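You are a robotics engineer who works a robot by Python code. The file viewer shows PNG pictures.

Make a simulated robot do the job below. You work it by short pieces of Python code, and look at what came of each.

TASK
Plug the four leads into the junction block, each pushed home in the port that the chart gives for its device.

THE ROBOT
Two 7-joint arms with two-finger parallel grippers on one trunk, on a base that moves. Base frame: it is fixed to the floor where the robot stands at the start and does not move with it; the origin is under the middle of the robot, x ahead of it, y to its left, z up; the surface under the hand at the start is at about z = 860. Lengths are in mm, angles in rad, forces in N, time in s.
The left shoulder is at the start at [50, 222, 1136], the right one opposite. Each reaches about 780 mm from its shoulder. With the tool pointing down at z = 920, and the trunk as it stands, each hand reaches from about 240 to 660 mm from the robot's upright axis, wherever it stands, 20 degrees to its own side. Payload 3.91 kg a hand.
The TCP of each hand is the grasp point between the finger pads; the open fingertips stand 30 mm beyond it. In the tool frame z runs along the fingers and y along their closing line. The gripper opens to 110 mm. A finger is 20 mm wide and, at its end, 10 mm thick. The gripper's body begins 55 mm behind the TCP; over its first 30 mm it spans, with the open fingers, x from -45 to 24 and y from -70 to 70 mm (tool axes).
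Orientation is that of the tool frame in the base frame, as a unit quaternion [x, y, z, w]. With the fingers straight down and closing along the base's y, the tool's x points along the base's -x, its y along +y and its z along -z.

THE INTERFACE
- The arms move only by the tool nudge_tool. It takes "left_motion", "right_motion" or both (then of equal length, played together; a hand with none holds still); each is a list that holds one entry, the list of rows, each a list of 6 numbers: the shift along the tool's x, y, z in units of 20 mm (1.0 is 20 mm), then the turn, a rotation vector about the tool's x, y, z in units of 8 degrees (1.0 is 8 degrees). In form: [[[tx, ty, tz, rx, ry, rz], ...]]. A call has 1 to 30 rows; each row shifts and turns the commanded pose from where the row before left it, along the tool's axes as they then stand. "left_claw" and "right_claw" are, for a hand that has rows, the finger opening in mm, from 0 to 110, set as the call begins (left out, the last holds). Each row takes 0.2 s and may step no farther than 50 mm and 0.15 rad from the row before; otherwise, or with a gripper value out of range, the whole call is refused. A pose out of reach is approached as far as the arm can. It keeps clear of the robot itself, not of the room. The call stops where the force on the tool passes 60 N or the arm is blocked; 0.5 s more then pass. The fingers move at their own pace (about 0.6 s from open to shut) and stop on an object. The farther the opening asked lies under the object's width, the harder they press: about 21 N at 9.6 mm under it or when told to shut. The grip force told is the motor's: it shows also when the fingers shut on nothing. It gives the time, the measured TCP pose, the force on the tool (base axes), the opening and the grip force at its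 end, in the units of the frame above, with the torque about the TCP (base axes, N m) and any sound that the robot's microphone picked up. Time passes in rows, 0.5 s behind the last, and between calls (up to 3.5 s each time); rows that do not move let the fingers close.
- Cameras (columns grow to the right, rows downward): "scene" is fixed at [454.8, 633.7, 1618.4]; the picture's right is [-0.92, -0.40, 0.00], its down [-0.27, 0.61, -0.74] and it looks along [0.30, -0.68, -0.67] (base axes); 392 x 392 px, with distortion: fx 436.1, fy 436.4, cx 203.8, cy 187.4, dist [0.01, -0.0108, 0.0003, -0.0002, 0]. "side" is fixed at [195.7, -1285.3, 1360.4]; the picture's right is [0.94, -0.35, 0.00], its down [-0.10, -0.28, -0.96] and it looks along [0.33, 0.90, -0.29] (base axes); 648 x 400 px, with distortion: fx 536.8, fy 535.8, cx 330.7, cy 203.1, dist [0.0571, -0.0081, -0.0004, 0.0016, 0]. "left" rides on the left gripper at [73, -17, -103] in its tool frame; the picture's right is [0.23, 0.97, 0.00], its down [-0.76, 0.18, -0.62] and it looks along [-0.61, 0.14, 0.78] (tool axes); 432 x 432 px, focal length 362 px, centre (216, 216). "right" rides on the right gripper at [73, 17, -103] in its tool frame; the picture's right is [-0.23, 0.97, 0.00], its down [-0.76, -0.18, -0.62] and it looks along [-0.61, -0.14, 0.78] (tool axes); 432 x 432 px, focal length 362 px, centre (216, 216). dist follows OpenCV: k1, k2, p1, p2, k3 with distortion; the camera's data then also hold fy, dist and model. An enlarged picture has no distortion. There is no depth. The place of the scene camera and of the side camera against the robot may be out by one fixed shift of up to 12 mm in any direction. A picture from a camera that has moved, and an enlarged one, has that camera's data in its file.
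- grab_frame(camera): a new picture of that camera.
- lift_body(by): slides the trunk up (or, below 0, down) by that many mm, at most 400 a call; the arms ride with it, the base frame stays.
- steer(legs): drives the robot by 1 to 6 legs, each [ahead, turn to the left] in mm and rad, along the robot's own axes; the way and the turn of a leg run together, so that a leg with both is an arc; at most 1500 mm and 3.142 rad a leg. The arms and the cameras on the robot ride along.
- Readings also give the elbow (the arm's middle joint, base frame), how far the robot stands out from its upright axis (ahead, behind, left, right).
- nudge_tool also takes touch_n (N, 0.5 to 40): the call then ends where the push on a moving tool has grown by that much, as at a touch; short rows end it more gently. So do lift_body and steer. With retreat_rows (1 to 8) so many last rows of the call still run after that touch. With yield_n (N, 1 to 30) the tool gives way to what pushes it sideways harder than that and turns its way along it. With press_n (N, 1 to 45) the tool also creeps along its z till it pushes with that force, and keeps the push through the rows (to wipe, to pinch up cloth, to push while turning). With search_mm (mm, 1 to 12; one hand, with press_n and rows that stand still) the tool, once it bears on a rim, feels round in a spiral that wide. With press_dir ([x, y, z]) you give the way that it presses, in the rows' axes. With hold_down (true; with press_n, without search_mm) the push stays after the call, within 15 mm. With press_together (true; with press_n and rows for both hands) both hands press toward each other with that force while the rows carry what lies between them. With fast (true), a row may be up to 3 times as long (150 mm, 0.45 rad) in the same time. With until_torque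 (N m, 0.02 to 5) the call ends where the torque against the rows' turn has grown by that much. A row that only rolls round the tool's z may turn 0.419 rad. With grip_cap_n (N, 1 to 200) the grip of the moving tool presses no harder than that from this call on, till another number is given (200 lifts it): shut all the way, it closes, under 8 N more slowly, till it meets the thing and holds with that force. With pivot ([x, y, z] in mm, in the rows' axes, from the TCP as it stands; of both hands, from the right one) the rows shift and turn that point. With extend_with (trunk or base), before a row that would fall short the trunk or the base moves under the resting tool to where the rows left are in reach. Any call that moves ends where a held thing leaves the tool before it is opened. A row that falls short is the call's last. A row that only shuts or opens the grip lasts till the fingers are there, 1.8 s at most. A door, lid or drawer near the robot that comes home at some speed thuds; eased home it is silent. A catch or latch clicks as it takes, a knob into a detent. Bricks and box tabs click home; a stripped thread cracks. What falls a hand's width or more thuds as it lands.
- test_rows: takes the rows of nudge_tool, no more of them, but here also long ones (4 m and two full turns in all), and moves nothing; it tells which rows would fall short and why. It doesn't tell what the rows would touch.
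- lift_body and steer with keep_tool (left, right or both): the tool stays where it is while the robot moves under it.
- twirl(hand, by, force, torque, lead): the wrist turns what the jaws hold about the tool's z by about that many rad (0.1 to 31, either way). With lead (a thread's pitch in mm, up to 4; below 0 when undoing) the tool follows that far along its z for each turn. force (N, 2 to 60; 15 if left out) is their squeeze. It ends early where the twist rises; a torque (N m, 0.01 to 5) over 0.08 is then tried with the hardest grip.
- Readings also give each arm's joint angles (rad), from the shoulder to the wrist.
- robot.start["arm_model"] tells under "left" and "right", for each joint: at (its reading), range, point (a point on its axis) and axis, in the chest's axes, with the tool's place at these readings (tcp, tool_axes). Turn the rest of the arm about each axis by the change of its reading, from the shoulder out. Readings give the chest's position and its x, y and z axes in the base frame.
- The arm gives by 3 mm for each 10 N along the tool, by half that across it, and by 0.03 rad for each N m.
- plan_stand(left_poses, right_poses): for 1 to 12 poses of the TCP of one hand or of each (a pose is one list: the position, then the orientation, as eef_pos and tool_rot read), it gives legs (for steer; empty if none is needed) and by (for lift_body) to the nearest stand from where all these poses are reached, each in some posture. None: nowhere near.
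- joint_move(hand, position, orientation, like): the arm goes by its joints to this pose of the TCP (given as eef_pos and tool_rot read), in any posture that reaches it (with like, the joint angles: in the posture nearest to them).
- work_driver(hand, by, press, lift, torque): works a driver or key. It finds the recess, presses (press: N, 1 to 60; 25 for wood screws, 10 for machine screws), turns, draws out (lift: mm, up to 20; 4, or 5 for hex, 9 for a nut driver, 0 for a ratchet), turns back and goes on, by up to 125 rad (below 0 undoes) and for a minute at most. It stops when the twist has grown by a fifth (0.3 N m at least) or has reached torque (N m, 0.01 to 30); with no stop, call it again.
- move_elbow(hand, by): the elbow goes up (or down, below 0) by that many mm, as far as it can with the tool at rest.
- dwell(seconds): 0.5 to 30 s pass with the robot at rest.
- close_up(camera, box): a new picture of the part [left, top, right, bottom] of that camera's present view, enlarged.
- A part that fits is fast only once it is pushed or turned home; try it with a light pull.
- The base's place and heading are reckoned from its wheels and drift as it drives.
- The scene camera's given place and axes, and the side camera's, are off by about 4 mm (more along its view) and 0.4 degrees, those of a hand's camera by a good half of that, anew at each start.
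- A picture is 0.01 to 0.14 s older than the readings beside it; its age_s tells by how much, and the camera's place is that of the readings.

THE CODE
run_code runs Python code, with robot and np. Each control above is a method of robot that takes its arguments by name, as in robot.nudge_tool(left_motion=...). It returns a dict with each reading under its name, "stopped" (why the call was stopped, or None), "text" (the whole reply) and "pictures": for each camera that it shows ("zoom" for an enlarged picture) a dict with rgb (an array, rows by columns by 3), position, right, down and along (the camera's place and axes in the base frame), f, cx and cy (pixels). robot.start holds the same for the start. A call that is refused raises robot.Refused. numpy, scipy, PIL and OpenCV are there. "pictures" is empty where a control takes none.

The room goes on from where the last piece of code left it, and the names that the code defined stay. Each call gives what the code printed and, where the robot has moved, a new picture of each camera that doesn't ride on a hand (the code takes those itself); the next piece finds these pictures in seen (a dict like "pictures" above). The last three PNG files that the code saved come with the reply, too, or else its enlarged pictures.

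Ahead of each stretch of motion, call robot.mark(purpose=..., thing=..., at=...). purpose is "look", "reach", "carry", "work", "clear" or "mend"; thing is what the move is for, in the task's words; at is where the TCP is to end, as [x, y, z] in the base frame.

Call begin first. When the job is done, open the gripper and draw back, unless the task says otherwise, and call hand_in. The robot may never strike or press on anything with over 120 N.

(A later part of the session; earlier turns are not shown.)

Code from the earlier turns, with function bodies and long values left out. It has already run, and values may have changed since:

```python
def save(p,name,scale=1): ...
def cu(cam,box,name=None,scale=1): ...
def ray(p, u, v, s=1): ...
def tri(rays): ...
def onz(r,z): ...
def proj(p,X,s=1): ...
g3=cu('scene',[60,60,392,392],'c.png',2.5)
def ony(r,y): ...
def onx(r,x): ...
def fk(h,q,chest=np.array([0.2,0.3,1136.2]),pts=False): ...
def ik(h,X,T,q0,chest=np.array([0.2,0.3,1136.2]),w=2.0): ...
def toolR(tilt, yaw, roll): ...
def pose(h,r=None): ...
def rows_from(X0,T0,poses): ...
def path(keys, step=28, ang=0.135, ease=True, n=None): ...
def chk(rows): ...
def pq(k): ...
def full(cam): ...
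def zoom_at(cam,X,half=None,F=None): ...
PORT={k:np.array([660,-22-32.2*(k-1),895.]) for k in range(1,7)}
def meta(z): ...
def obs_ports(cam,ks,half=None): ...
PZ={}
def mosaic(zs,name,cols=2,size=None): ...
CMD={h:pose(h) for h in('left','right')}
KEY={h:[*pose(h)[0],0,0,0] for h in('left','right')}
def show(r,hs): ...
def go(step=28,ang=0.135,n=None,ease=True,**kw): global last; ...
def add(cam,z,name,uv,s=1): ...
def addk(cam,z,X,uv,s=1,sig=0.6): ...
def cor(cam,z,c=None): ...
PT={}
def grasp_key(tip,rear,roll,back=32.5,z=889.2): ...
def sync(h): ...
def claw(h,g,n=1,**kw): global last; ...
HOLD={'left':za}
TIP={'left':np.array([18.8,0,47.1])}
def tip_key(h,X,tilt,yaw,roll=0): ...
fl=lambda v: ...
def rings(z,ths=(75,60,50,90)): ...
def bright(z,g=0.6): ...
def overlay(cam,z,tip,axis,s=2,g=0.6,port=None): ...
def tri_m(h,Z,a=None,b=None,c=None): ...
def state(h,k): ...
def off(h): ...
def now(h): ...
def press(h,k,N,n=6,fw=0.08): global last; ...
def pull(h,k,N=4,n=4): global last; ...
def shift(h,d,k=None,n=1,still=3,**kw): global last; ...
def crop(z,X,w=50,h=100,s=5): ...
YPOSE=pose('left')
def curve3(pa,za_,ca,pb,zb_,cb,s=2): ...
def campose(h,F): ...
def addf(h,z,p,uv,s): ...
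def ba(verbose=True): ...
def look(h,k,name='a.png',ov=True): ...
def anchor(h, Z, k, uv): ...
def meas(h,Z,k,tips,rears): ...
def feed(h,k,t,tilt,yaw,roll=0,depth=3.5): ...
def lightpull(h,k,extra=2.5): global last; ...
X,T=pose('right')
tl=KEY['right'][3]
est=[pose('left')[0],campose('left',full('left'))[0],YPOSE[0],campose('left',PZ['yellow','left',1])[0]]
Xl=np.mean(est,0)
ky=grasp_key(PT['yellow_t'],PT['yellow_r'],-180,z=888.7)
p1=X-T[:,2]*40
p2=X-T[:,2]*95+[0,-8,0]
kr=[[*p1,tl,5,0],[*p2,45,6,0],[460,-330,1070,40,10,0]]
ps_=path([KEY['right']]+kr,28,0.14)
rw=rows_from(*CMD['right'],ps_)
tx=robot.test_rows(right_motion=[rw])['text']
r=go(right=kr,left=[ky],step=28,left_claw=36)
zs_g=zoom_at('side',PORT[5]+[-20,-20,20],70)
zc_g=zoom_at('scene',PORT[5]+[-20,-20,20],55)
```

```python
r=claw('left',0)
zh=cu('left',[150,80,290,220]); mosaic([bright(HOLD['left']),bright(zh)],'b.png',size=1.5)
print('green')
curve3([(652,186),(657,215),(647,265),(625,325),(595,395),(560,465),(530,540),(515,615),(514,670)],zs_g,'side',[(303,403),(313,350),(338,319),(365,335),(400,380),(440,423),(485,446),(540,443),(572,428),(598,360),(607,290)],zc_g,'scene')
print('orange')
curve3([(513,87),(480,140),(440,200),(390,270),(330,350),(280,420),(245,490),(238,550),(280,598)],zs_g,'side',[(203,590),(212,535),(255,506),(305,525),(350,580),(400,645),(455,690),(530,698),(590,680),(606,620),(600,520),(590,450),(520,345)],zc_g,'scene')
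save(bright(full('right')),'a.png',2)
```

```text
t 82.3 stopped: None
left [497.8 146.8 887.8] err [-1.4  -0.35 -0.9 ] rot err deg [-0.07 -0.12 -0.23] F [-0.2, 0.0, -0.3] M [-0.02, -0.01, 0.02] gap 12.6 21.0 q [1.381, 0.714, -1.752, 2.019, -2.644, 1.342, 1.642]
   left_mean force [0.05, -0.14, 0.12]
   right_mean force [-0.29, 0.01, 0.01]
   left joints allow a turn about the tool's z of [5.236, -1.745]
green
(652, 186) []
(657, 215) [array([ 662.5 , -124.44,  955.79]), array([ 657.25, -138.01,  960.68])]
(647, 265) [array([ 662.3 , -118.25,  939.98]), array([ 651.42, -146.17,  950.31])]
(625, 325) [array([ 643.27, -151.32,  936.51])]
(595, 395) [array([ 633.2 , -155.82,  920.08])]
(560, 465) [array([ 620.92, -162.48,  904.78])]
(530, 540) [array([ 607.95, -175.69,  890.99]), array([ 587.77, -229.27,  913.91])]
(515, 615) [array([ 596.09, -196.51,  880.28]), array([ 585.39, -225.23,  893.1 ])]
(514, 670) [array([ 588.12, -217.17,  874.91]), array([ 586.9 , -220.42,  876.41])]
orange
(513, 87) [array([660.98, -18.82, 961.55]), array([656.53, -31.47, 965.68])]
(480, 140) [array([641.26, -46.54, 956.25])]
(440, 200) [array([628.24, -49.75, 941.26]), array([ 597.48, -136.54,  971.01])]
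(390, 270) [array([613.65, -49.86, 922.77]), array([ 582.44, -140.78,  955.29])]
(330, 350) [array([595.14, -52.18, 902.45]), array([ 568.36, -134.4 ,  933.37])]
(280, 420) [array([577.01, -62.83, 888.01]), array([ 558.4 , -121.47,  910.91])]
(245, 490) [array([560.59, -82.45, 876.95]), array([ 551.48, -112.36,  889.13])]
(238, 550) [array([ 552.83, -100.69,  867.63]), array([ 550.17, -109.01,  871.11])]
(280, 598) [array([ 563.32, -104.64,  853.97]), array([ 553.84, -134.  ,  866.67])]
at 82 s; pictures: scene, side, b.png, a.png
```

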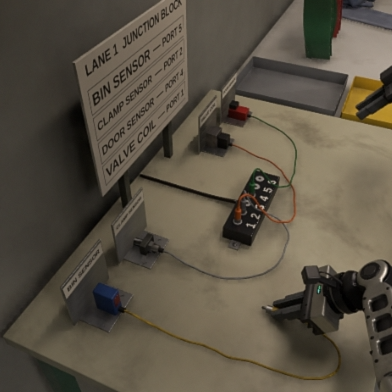

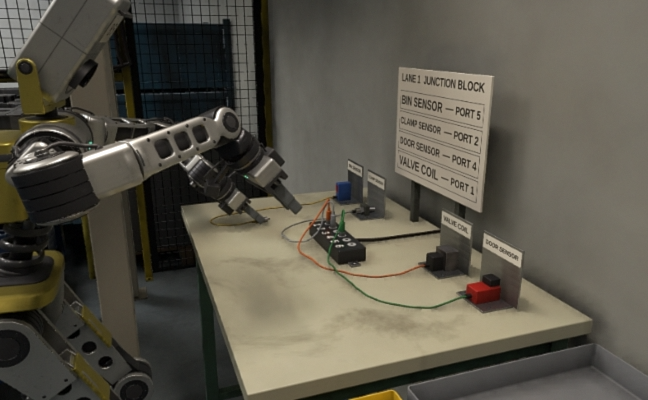

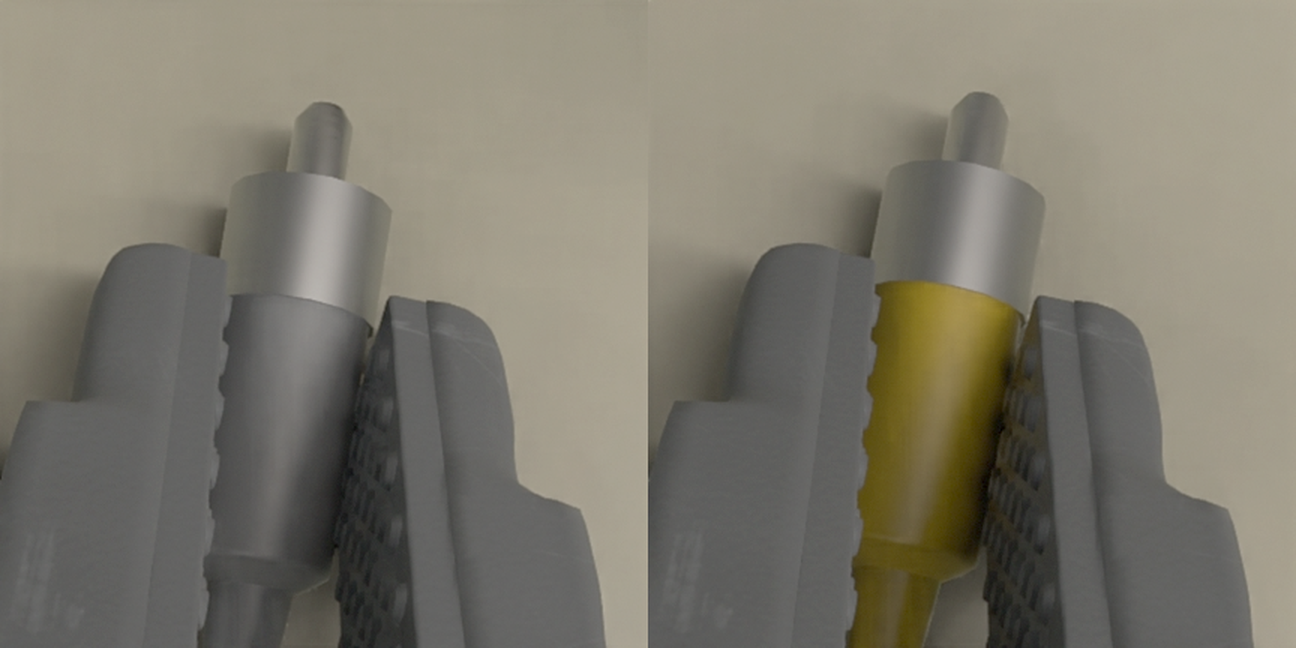

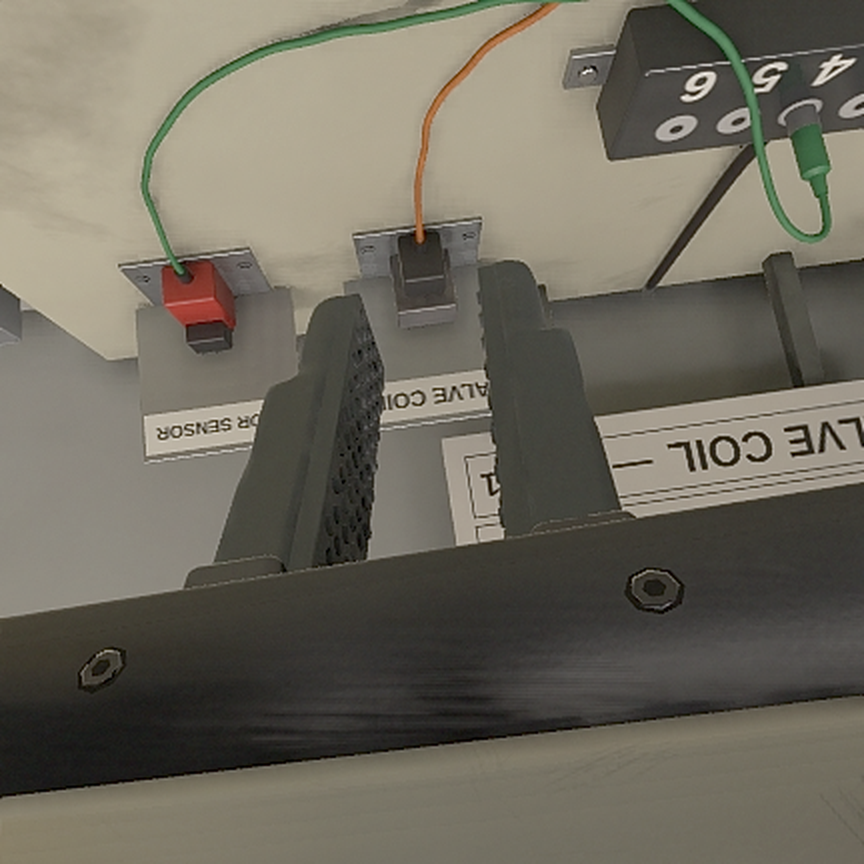

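```python
pts=np.array([onz(ray(cor('scene',g3),*uv,2.5),863) for uv in [(190,745),(235,772),(300,803),(350,825),(440,843),(495,876),(580,893),(680,930),(760,941),(795,935),(818,915),(828,880),(820,852),(800,830),(730,780),(678,758)]])
print('yellow length',np.linalg.norm(np.diff(pts,axis=0),axis=1).sum())
P5=PORT[5]; TIP['left']=np.array([18.8,-0.4,47.6])
for yaw in (-14,-18,-22):
    ks=[[ky[0]+4,ky[1]-3,925,45,5,-174],[535,45,972,45,-5,-105],tip_key('left',[575,-75,928],45.5,-12)[:5]+[-30],tip_key('left',[612,-122,908],45.8,yaw+2),tip_key('left',[637,-131,905.5],45.8,yaw+1),tip_key('left',[649,-143,905],45.8,yaw),tip_key('left',P5+[0,0,9],45.8,yaw)]
    ps_=path([KEY['left']]+ks+[tip_key('left',P5+[0,0,-24],45.8,yaw)],22,0.15); rw=rows_from(*CMD['left'],ps_); print(yaw,chk(rw))
    print(robot.test_rows(left_motion=[rw[:30]])['text'])
    print(ik('left',*ps_[-1],[1.72,-0.3,-2.2,0.75,-1.6,0.6,-2.0]))
```

```text
yellow length 564.0189322571185
-14 (29, np.float64(22.0), np.float64(0.15))
every row is in reach
(array([ 1.57, -0.38, -2.13,  0.59, -1.8 ,  0.72, -2.08]), np.float64(0.06895891328304071))
-18 (30, np.float64(21.4), np.float64(0.146))
every row is in reach
(array([ 1.63, -0.37, -2.27,  0.64, -1.64,  0.62, -2.12]), np.float64(0.015465111331545458))
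-22 (30, np.float64(21.7), np.float64(0.148))
every row is in reach
(array([ 1.63, -0.33, -2.24,  0.67, -1.62,  0.58, -2.21]), np.float64(0.0177163818037968))
at 82 s; pictures: scene, side
```

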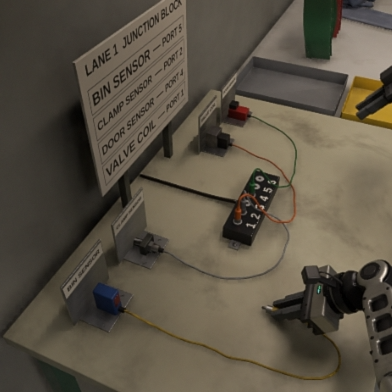

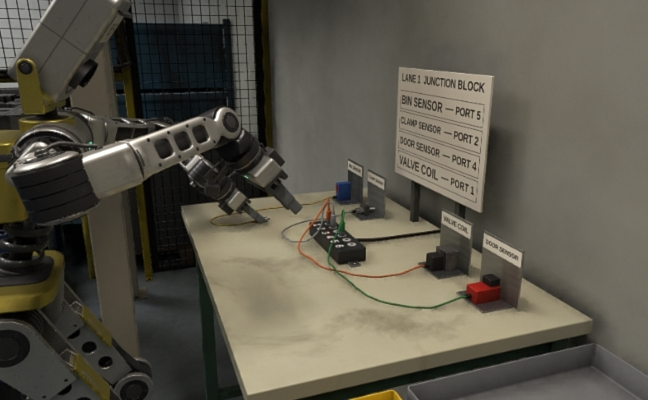

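```python
yaw=-18
ks=[[ky[0]+4,ky[1]-3,925,45,5,-174],[535,45,972,45,-5,-105],tip_key('left',[575,-75,928],45.5,-12)[:5]+[-30],tip_key('left',[616,-124,907],45.8,yaw+2)]
kf=tip_key('left',P5+[0,0,8],45.8,yaw)
robot.mark(purpose='carry',thing='plug of the bin sensor lead',at=fl(kf))
r=go(left=ks,step=22,ang=0.14)
Z=look('left',5)
zs_g=zoom_at('side',PORT[5]+[-20,-20,20],70); save(bright(zs_g),'b.png',2)
F=full('left'); save(np.hstack([bright(F),bright(cu('right',[282,0,432,150]))]),'c.png',2)
```

```text
left rows (27, np.float64(21.6), np.float64(0.137))
t 88.1 stopped: None
left [ 595.4 -117.1  953.2] err [-0.51  0.72 -0.46] rot err deg [-0.09 -0.07  0.24] F [-0.4, 0.1, 0.0] M [0.01, 0.01, -0.02] gap 12.5 21.1 q [1.815, -0.176, -2.147, 1.138, -1.937, 0.768, -1.747]
   left joints allow a turn about the tool's z of [1.222, -5.411]
at 88 s; pictures: scene, side, a.png, b.png, c.png
```

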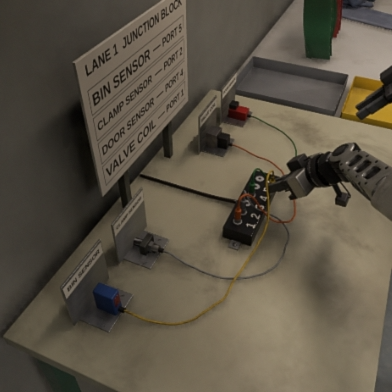

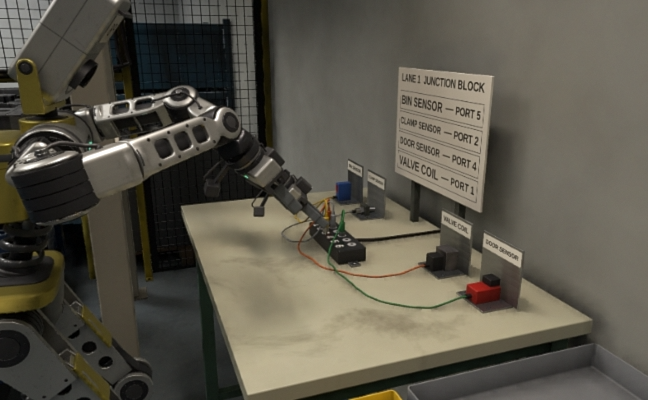

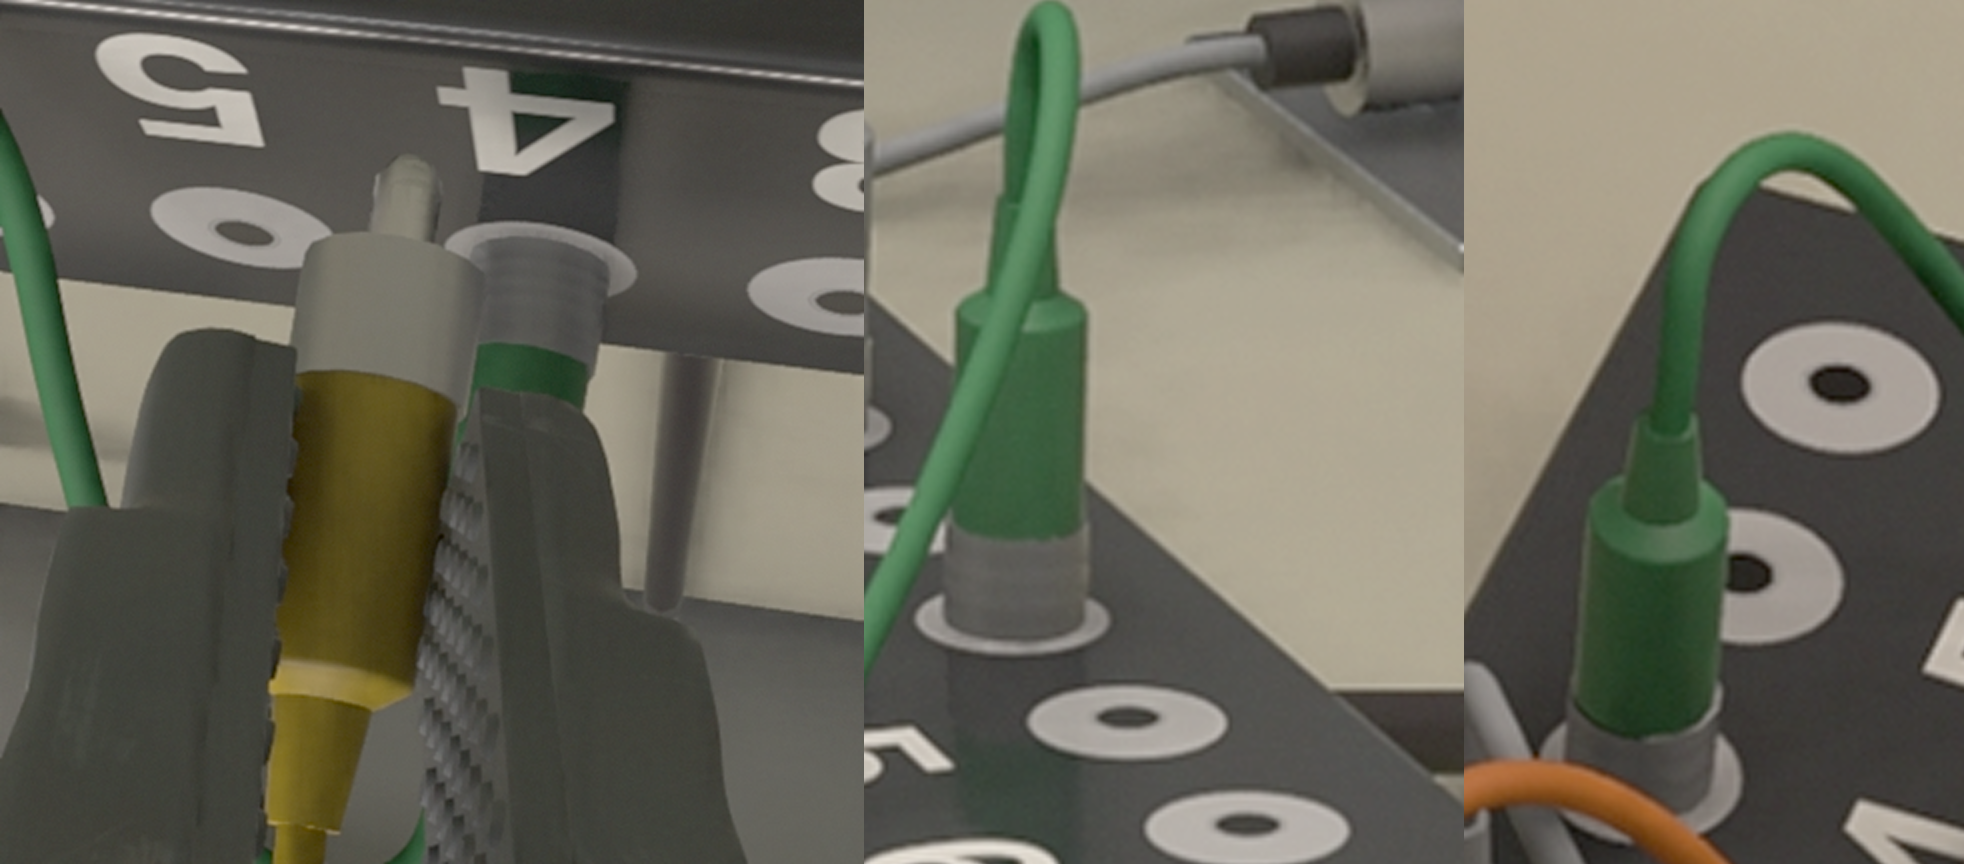

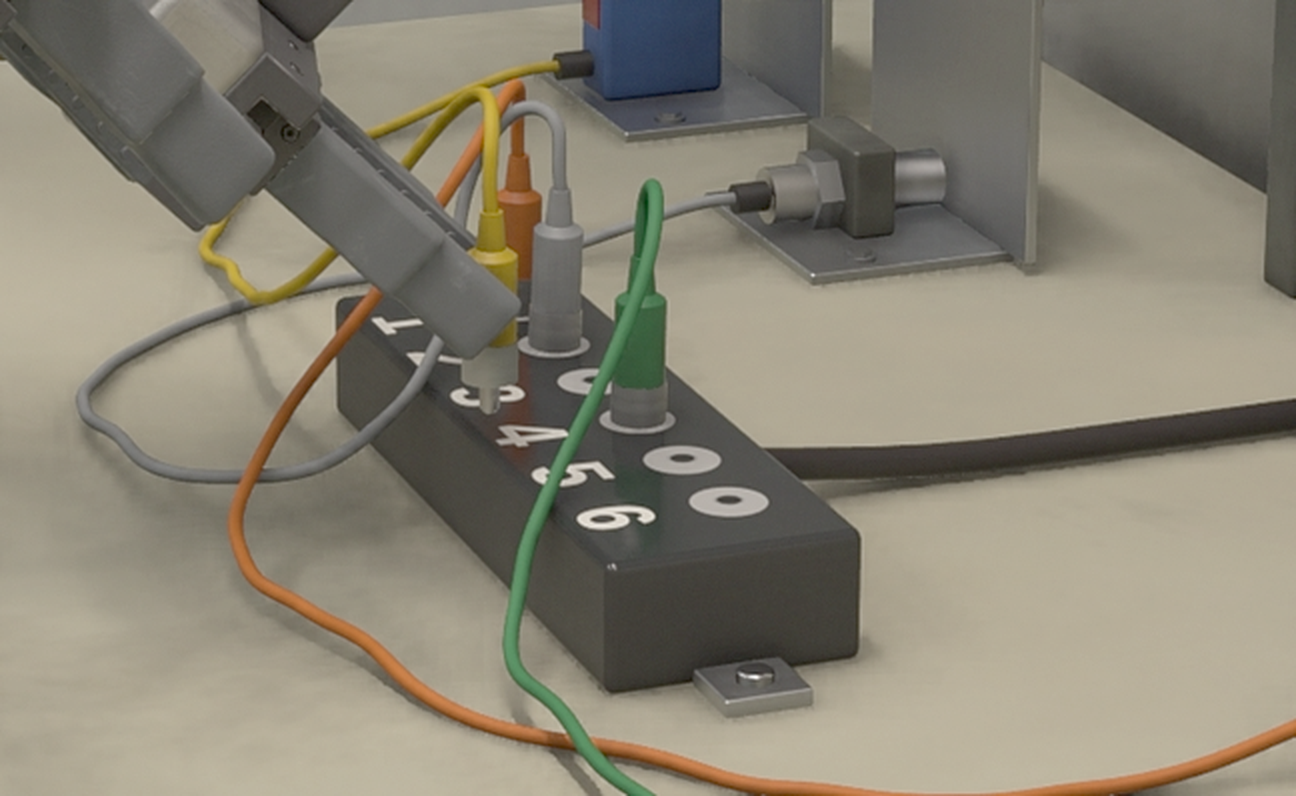

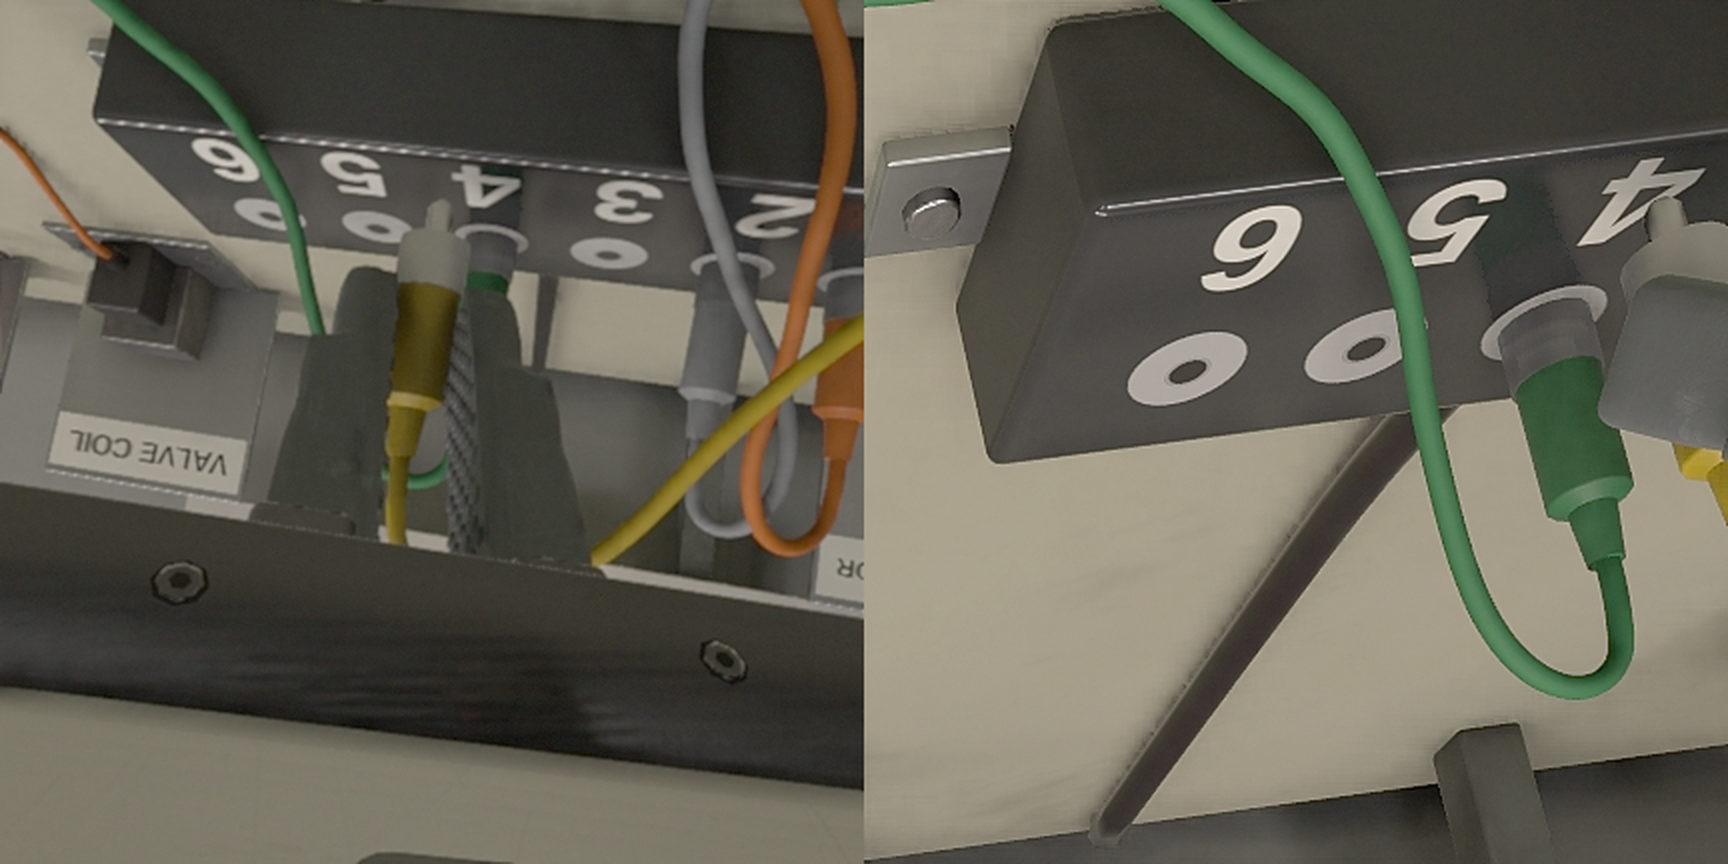

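```python
anchor('left',Z,5,(242,227))
t,e=tri([ray(cor('left',Z['left']),409,160,2),ray(cor('side',zs_g),490,411,2)]); print(t,e)
if np.linalg.norm(t-[616,-124,907])<4: TIP['left']=CMD['left'][1].T@(t-CMD['left'][0])
ks=[tip_key('left',[637,-130.5,905],45.8,yaw+1),tip_key('left',[649,-143.5,904.3],45.8,yaw),tip_key('left',P5+[0,0,7.5],45.8,yaw)]
r=go(left=ks,step=8,touch_n=7)
Z=look('left',5)
zs_g=zoom_at('side',PORT[5]+[-20,-20,20],70); save(bright(zs_g),'b.png',2)
F=full('left'); zr=cu('right',[322,25,432,135]); save(np.hstack([bright(F),bright(zr)]),'c.png',2)
```

```text
anchor shift [0.41 0.79 0.51]
[ 615.81 -123.61  906.45] [0.2, 0.2]
left rows (8, np.float64(7.7), np.float64(0.009))
t 90.8 stopped: None
left [ 640.3 -141.3  950.7] err [-0.51  0.49  0.18] rot err deg [ 0.01 -0.11 -0.11] F [-0.9, 0.9, 0.5] M [0.03, 0.05, 0.0] gap 12.5 21.6 q [1.641, -0.3, -2.03, 0.71, -1.826, 0.742, -2.147]
   left joints allow a turn about the tool's z of [0.873, -5.411]
at 91 s; pictures: scene, side, a.png, b.png, c.png
```

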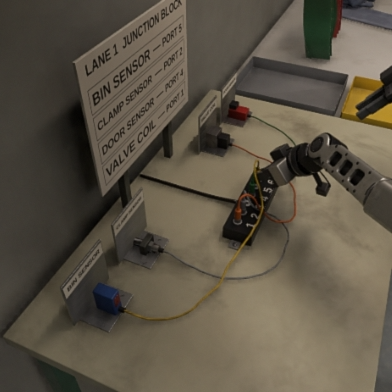

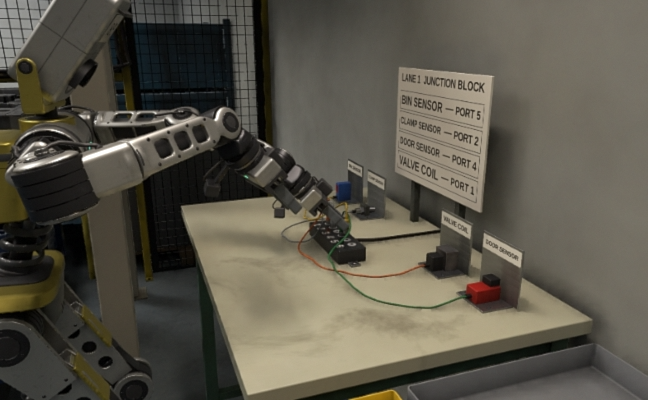

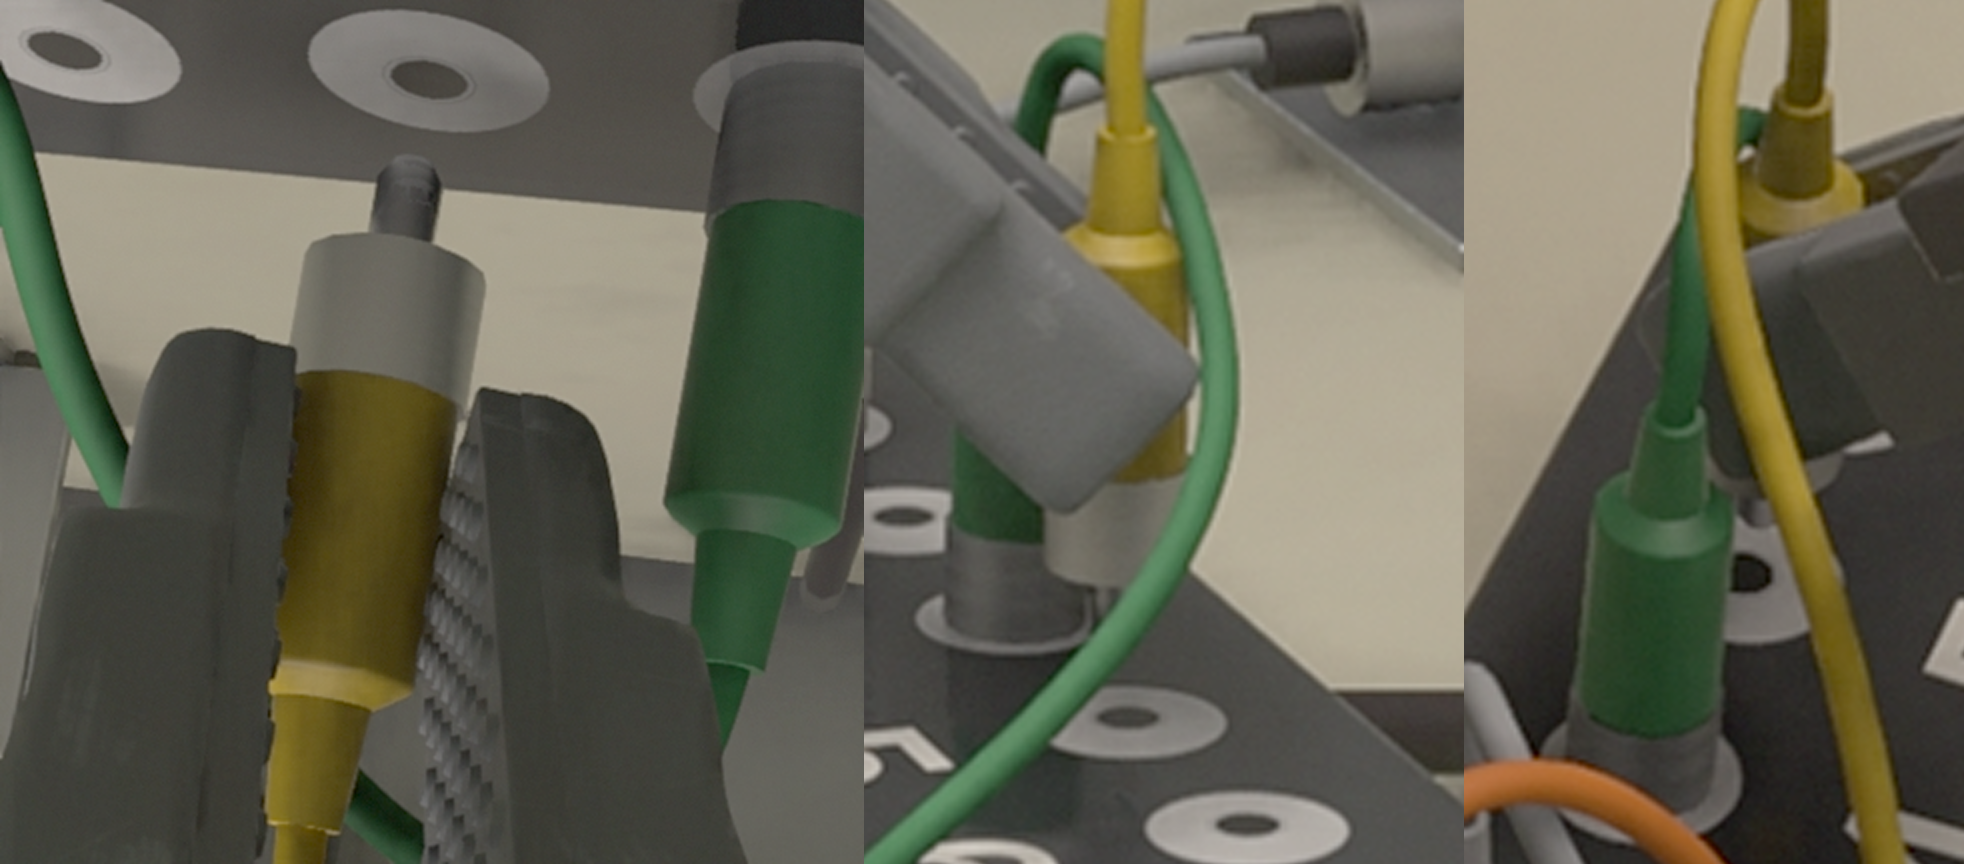

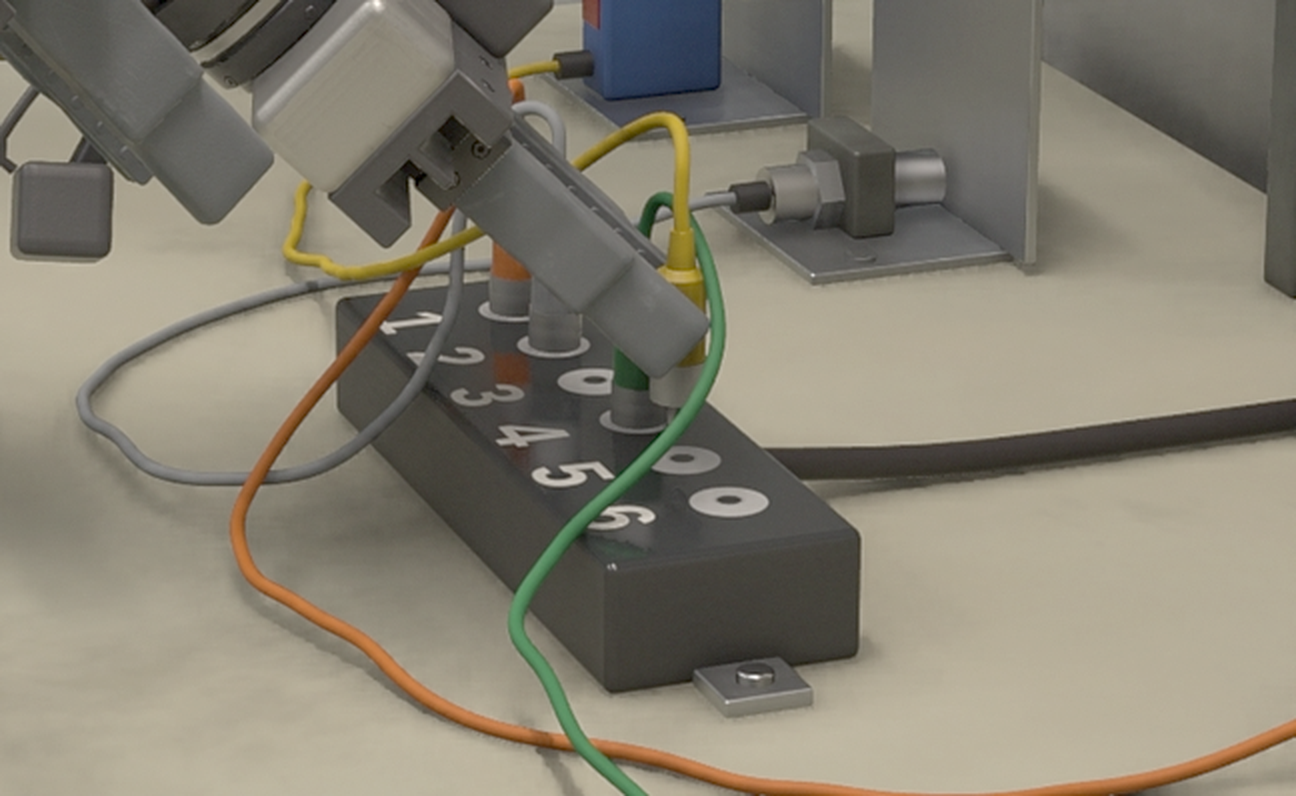

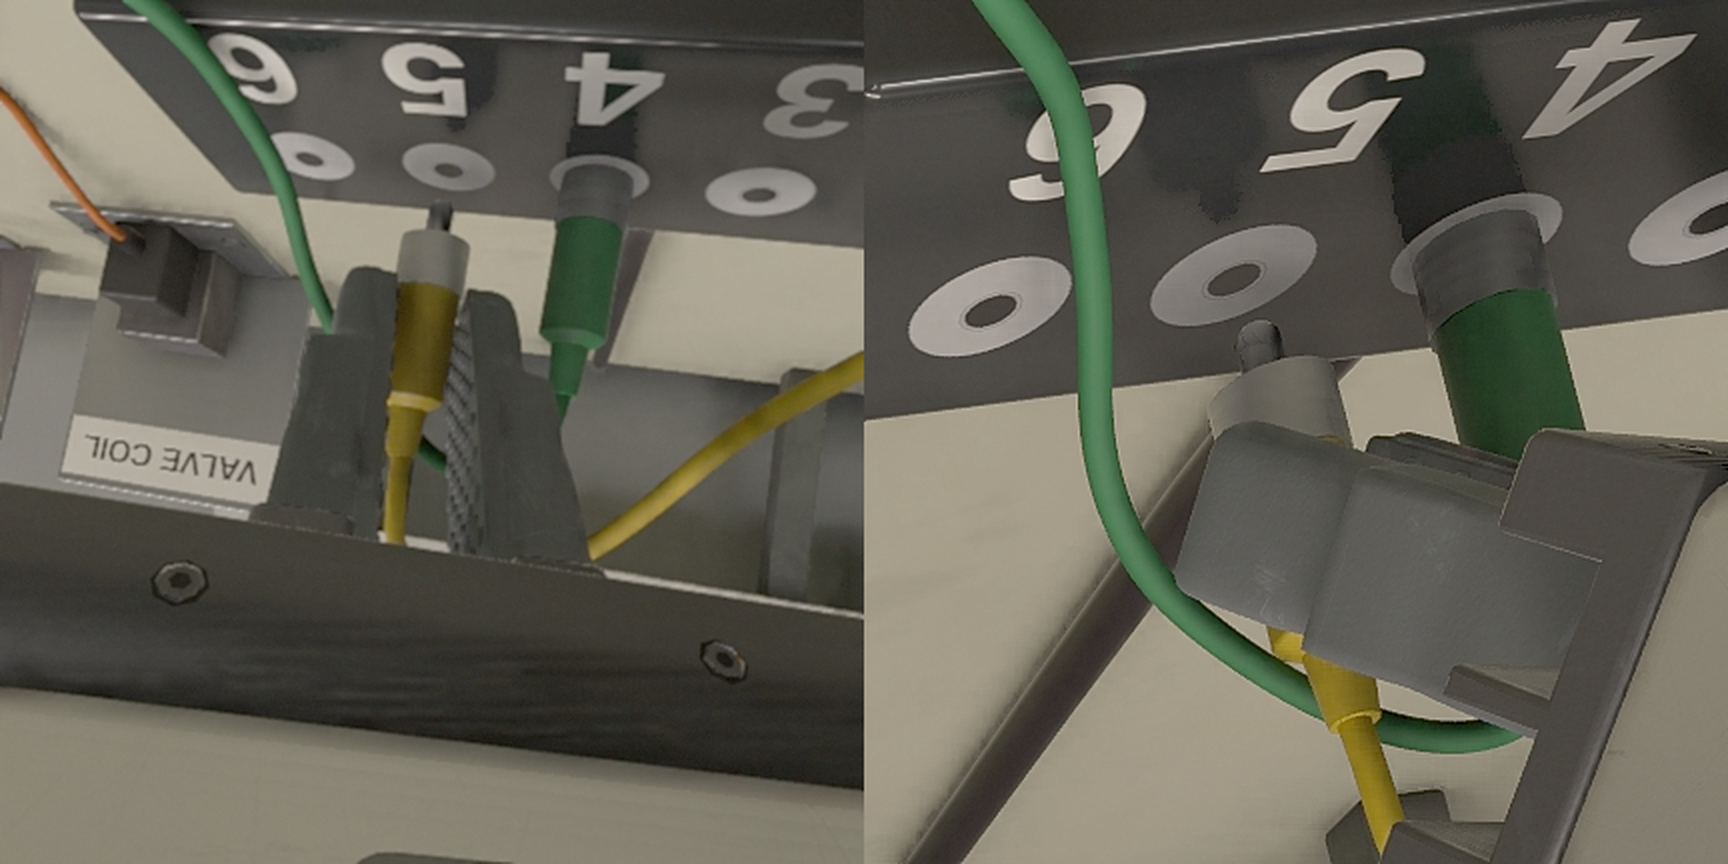

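```python
anchor('left',Z,5,(428.5,71))
t,a=meas('left',Z,5,[(409,160),(1111,648),(1757,520)],[(302,827),(1126,131),(1803,100)])
ZR={'right':zr}; anchor('right',ZR,5,(1233-864,275))
t2,e=tri([ray(cor('left',Z['left']),409,160,2),ray(cor('right',zr),1257-864,327,2),ray(cor('scene',Z['scene']),1757-1464+534,520+352,4)]); print(t2-P5,e)
```

```text
anchor shift [0.22 0.94 0.03]
tip-port [-1.41  0.13  8.09] [0.2, 0.4, 0.4] rear [-0.65  0.36 63.22] [0.2, 0.3, 0.2] axis deg [-0.79 -0.24] 55.14426789399154
anchor shift [ 0.13 -0.92 -0.63]
[-1.32  0.33  8.28] [0.5, 0.4, 0.3]
at 91 s; pictures: none, as the robot has not moved
```

```python
robot.mark(purpose='work',thing='push the bin sensor plug into port 5',at=fl(CMD['left'][0]+[1.4,0,-17]))
r=feed('left',5,(t+t2)/2,45.9,yaw)
X,T=pose('left')
if (X+T@TIP['left']-P5)[2]<-1.3 and r['left_contact_force'][2]<6:
    r=press('left',5,18,n=8,fw=0.0)
Z=look('left',5)
```

```text
left rows (6, np.float64(2.5), np.float64(0.001))
t 92.3 stopped: None
left [ 638.8 -141.1  940.6] err [-3.29  0.9   1.8 ] rot err deg [-0.1  -0.25 -0.15] F [-0.7, 0.7, 2.8] M [0.02, 0.01, 0.06] gap 12.5 21.1 q [1.616, -0.311, -2.039, 0.684, -1.834, 0.724, -2.147]
   left joints allow a turn about the tool's z of [0.873, -5.411]
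tip-port [-3.11  0.76 -1.61] axis [ 0.  0. -1.]
t 94.0 stopped: None
left [ 639.9 -141.2  931.8] err [-2.19  0.8  -7.  ] rot err deg [-0.32 -0.95 -0.19] F [-3.6, 3.2, 17.9] M [-0.02, -0.15, 0.05] gap 12.5 21.4 q [1.595, -0.316, -2.058, 0.677, -1.864, 0.702, -2.117]
   left_mean force [-3.06, 1.64, 11.11]
   right_mean force [-0.01, 0.07, -0.05]
   left joints allow a turn about the tool's z of [0.873, -5.411]
   heard snap
tip-port [ -1.45   0.48 -10.15] axis [ 0.01 -0.   -1.  ]
['heard: snap']
tip-port [-0.86 -0.8  -8.29] axis [ 0.01 -0.   -1.  ]
at 94 s; pictures: scene, side, a.png
```

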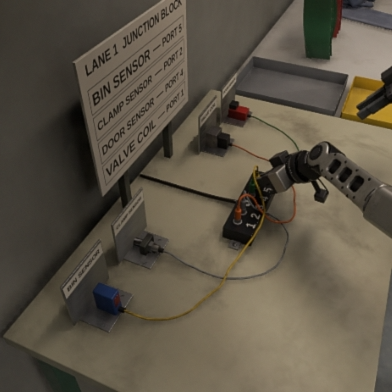

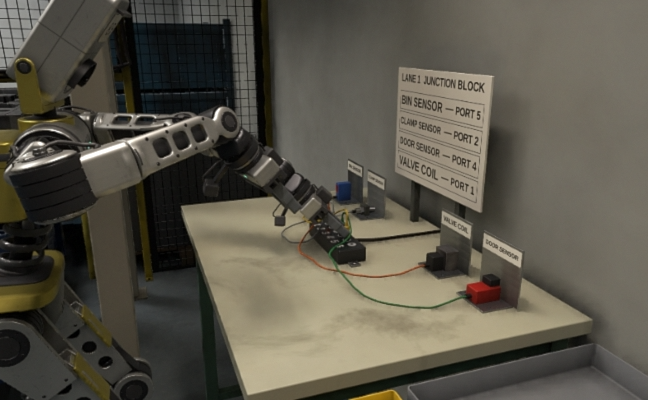

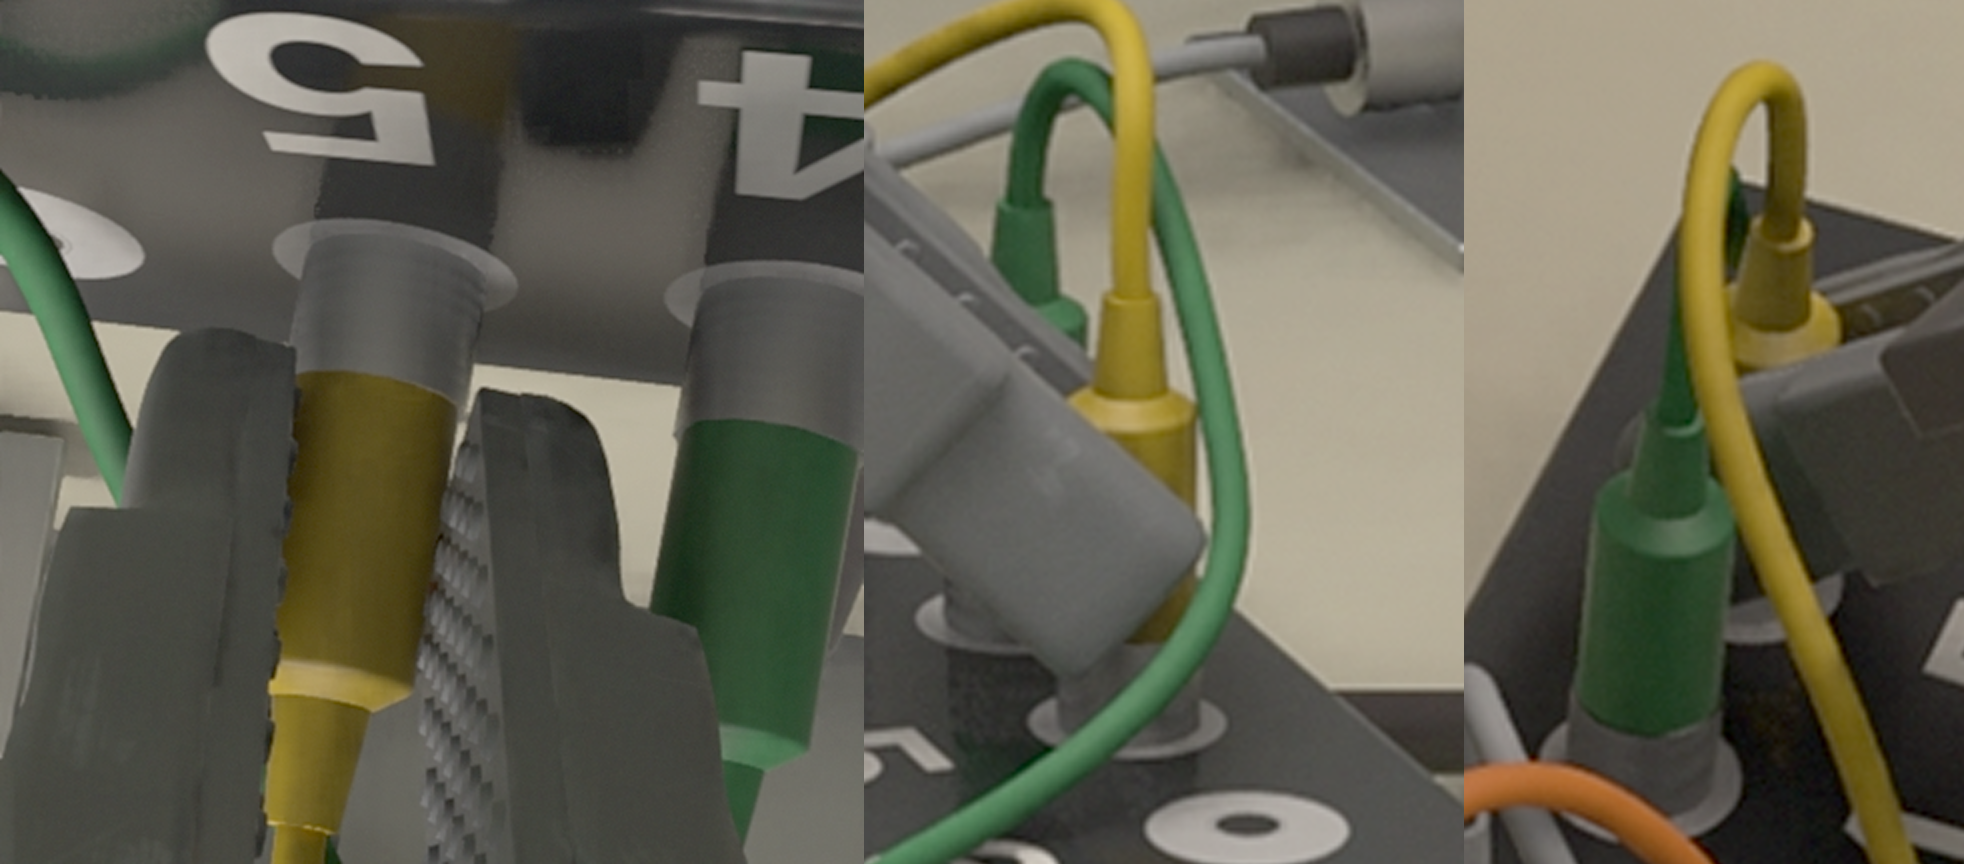

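```python
robot.mark(purpose='work',thing='light pull on the bin sensor plug',at=fl(pose('left')[0]))
r=shift('left',[0,0,14],5,n=4)
if r['left_mean force'][2]>-2:
    r=shift('left',[0,0,min(3,(r['left_mean force'][2]+4)/1.8)],5)
Z=look('left',5)
```

```text
t 95.5 stopped: None
left [ 639.3 -141.6  933.9] err [-2.79  0.4  -4.9 ] rot err deg [ 0.1   0.39 -0.1 ] F [0.1, -0.5, -7.8] M [0.01, 0.1, -0.05] gap 12.5 21.2 q [1.6, -0.314, -2.04, 0.67, -1.834, 0.721, -2.154]
   left_mean force [0.5, -0.33, -6.56]
   right_mean force [-0.17, -0.02, 0.03]
   left joints allow a turn about the tool's z of [0.873, -5.411]
tip-port [-3.12  0.45 -8.53] axis [-0.01  0.   -1.  ]
tip-port [-1.49 -0.15 -9.01] axis [-0.01  0.   -1.  ]
at 96 s; pictures: scene, side, a.png
```

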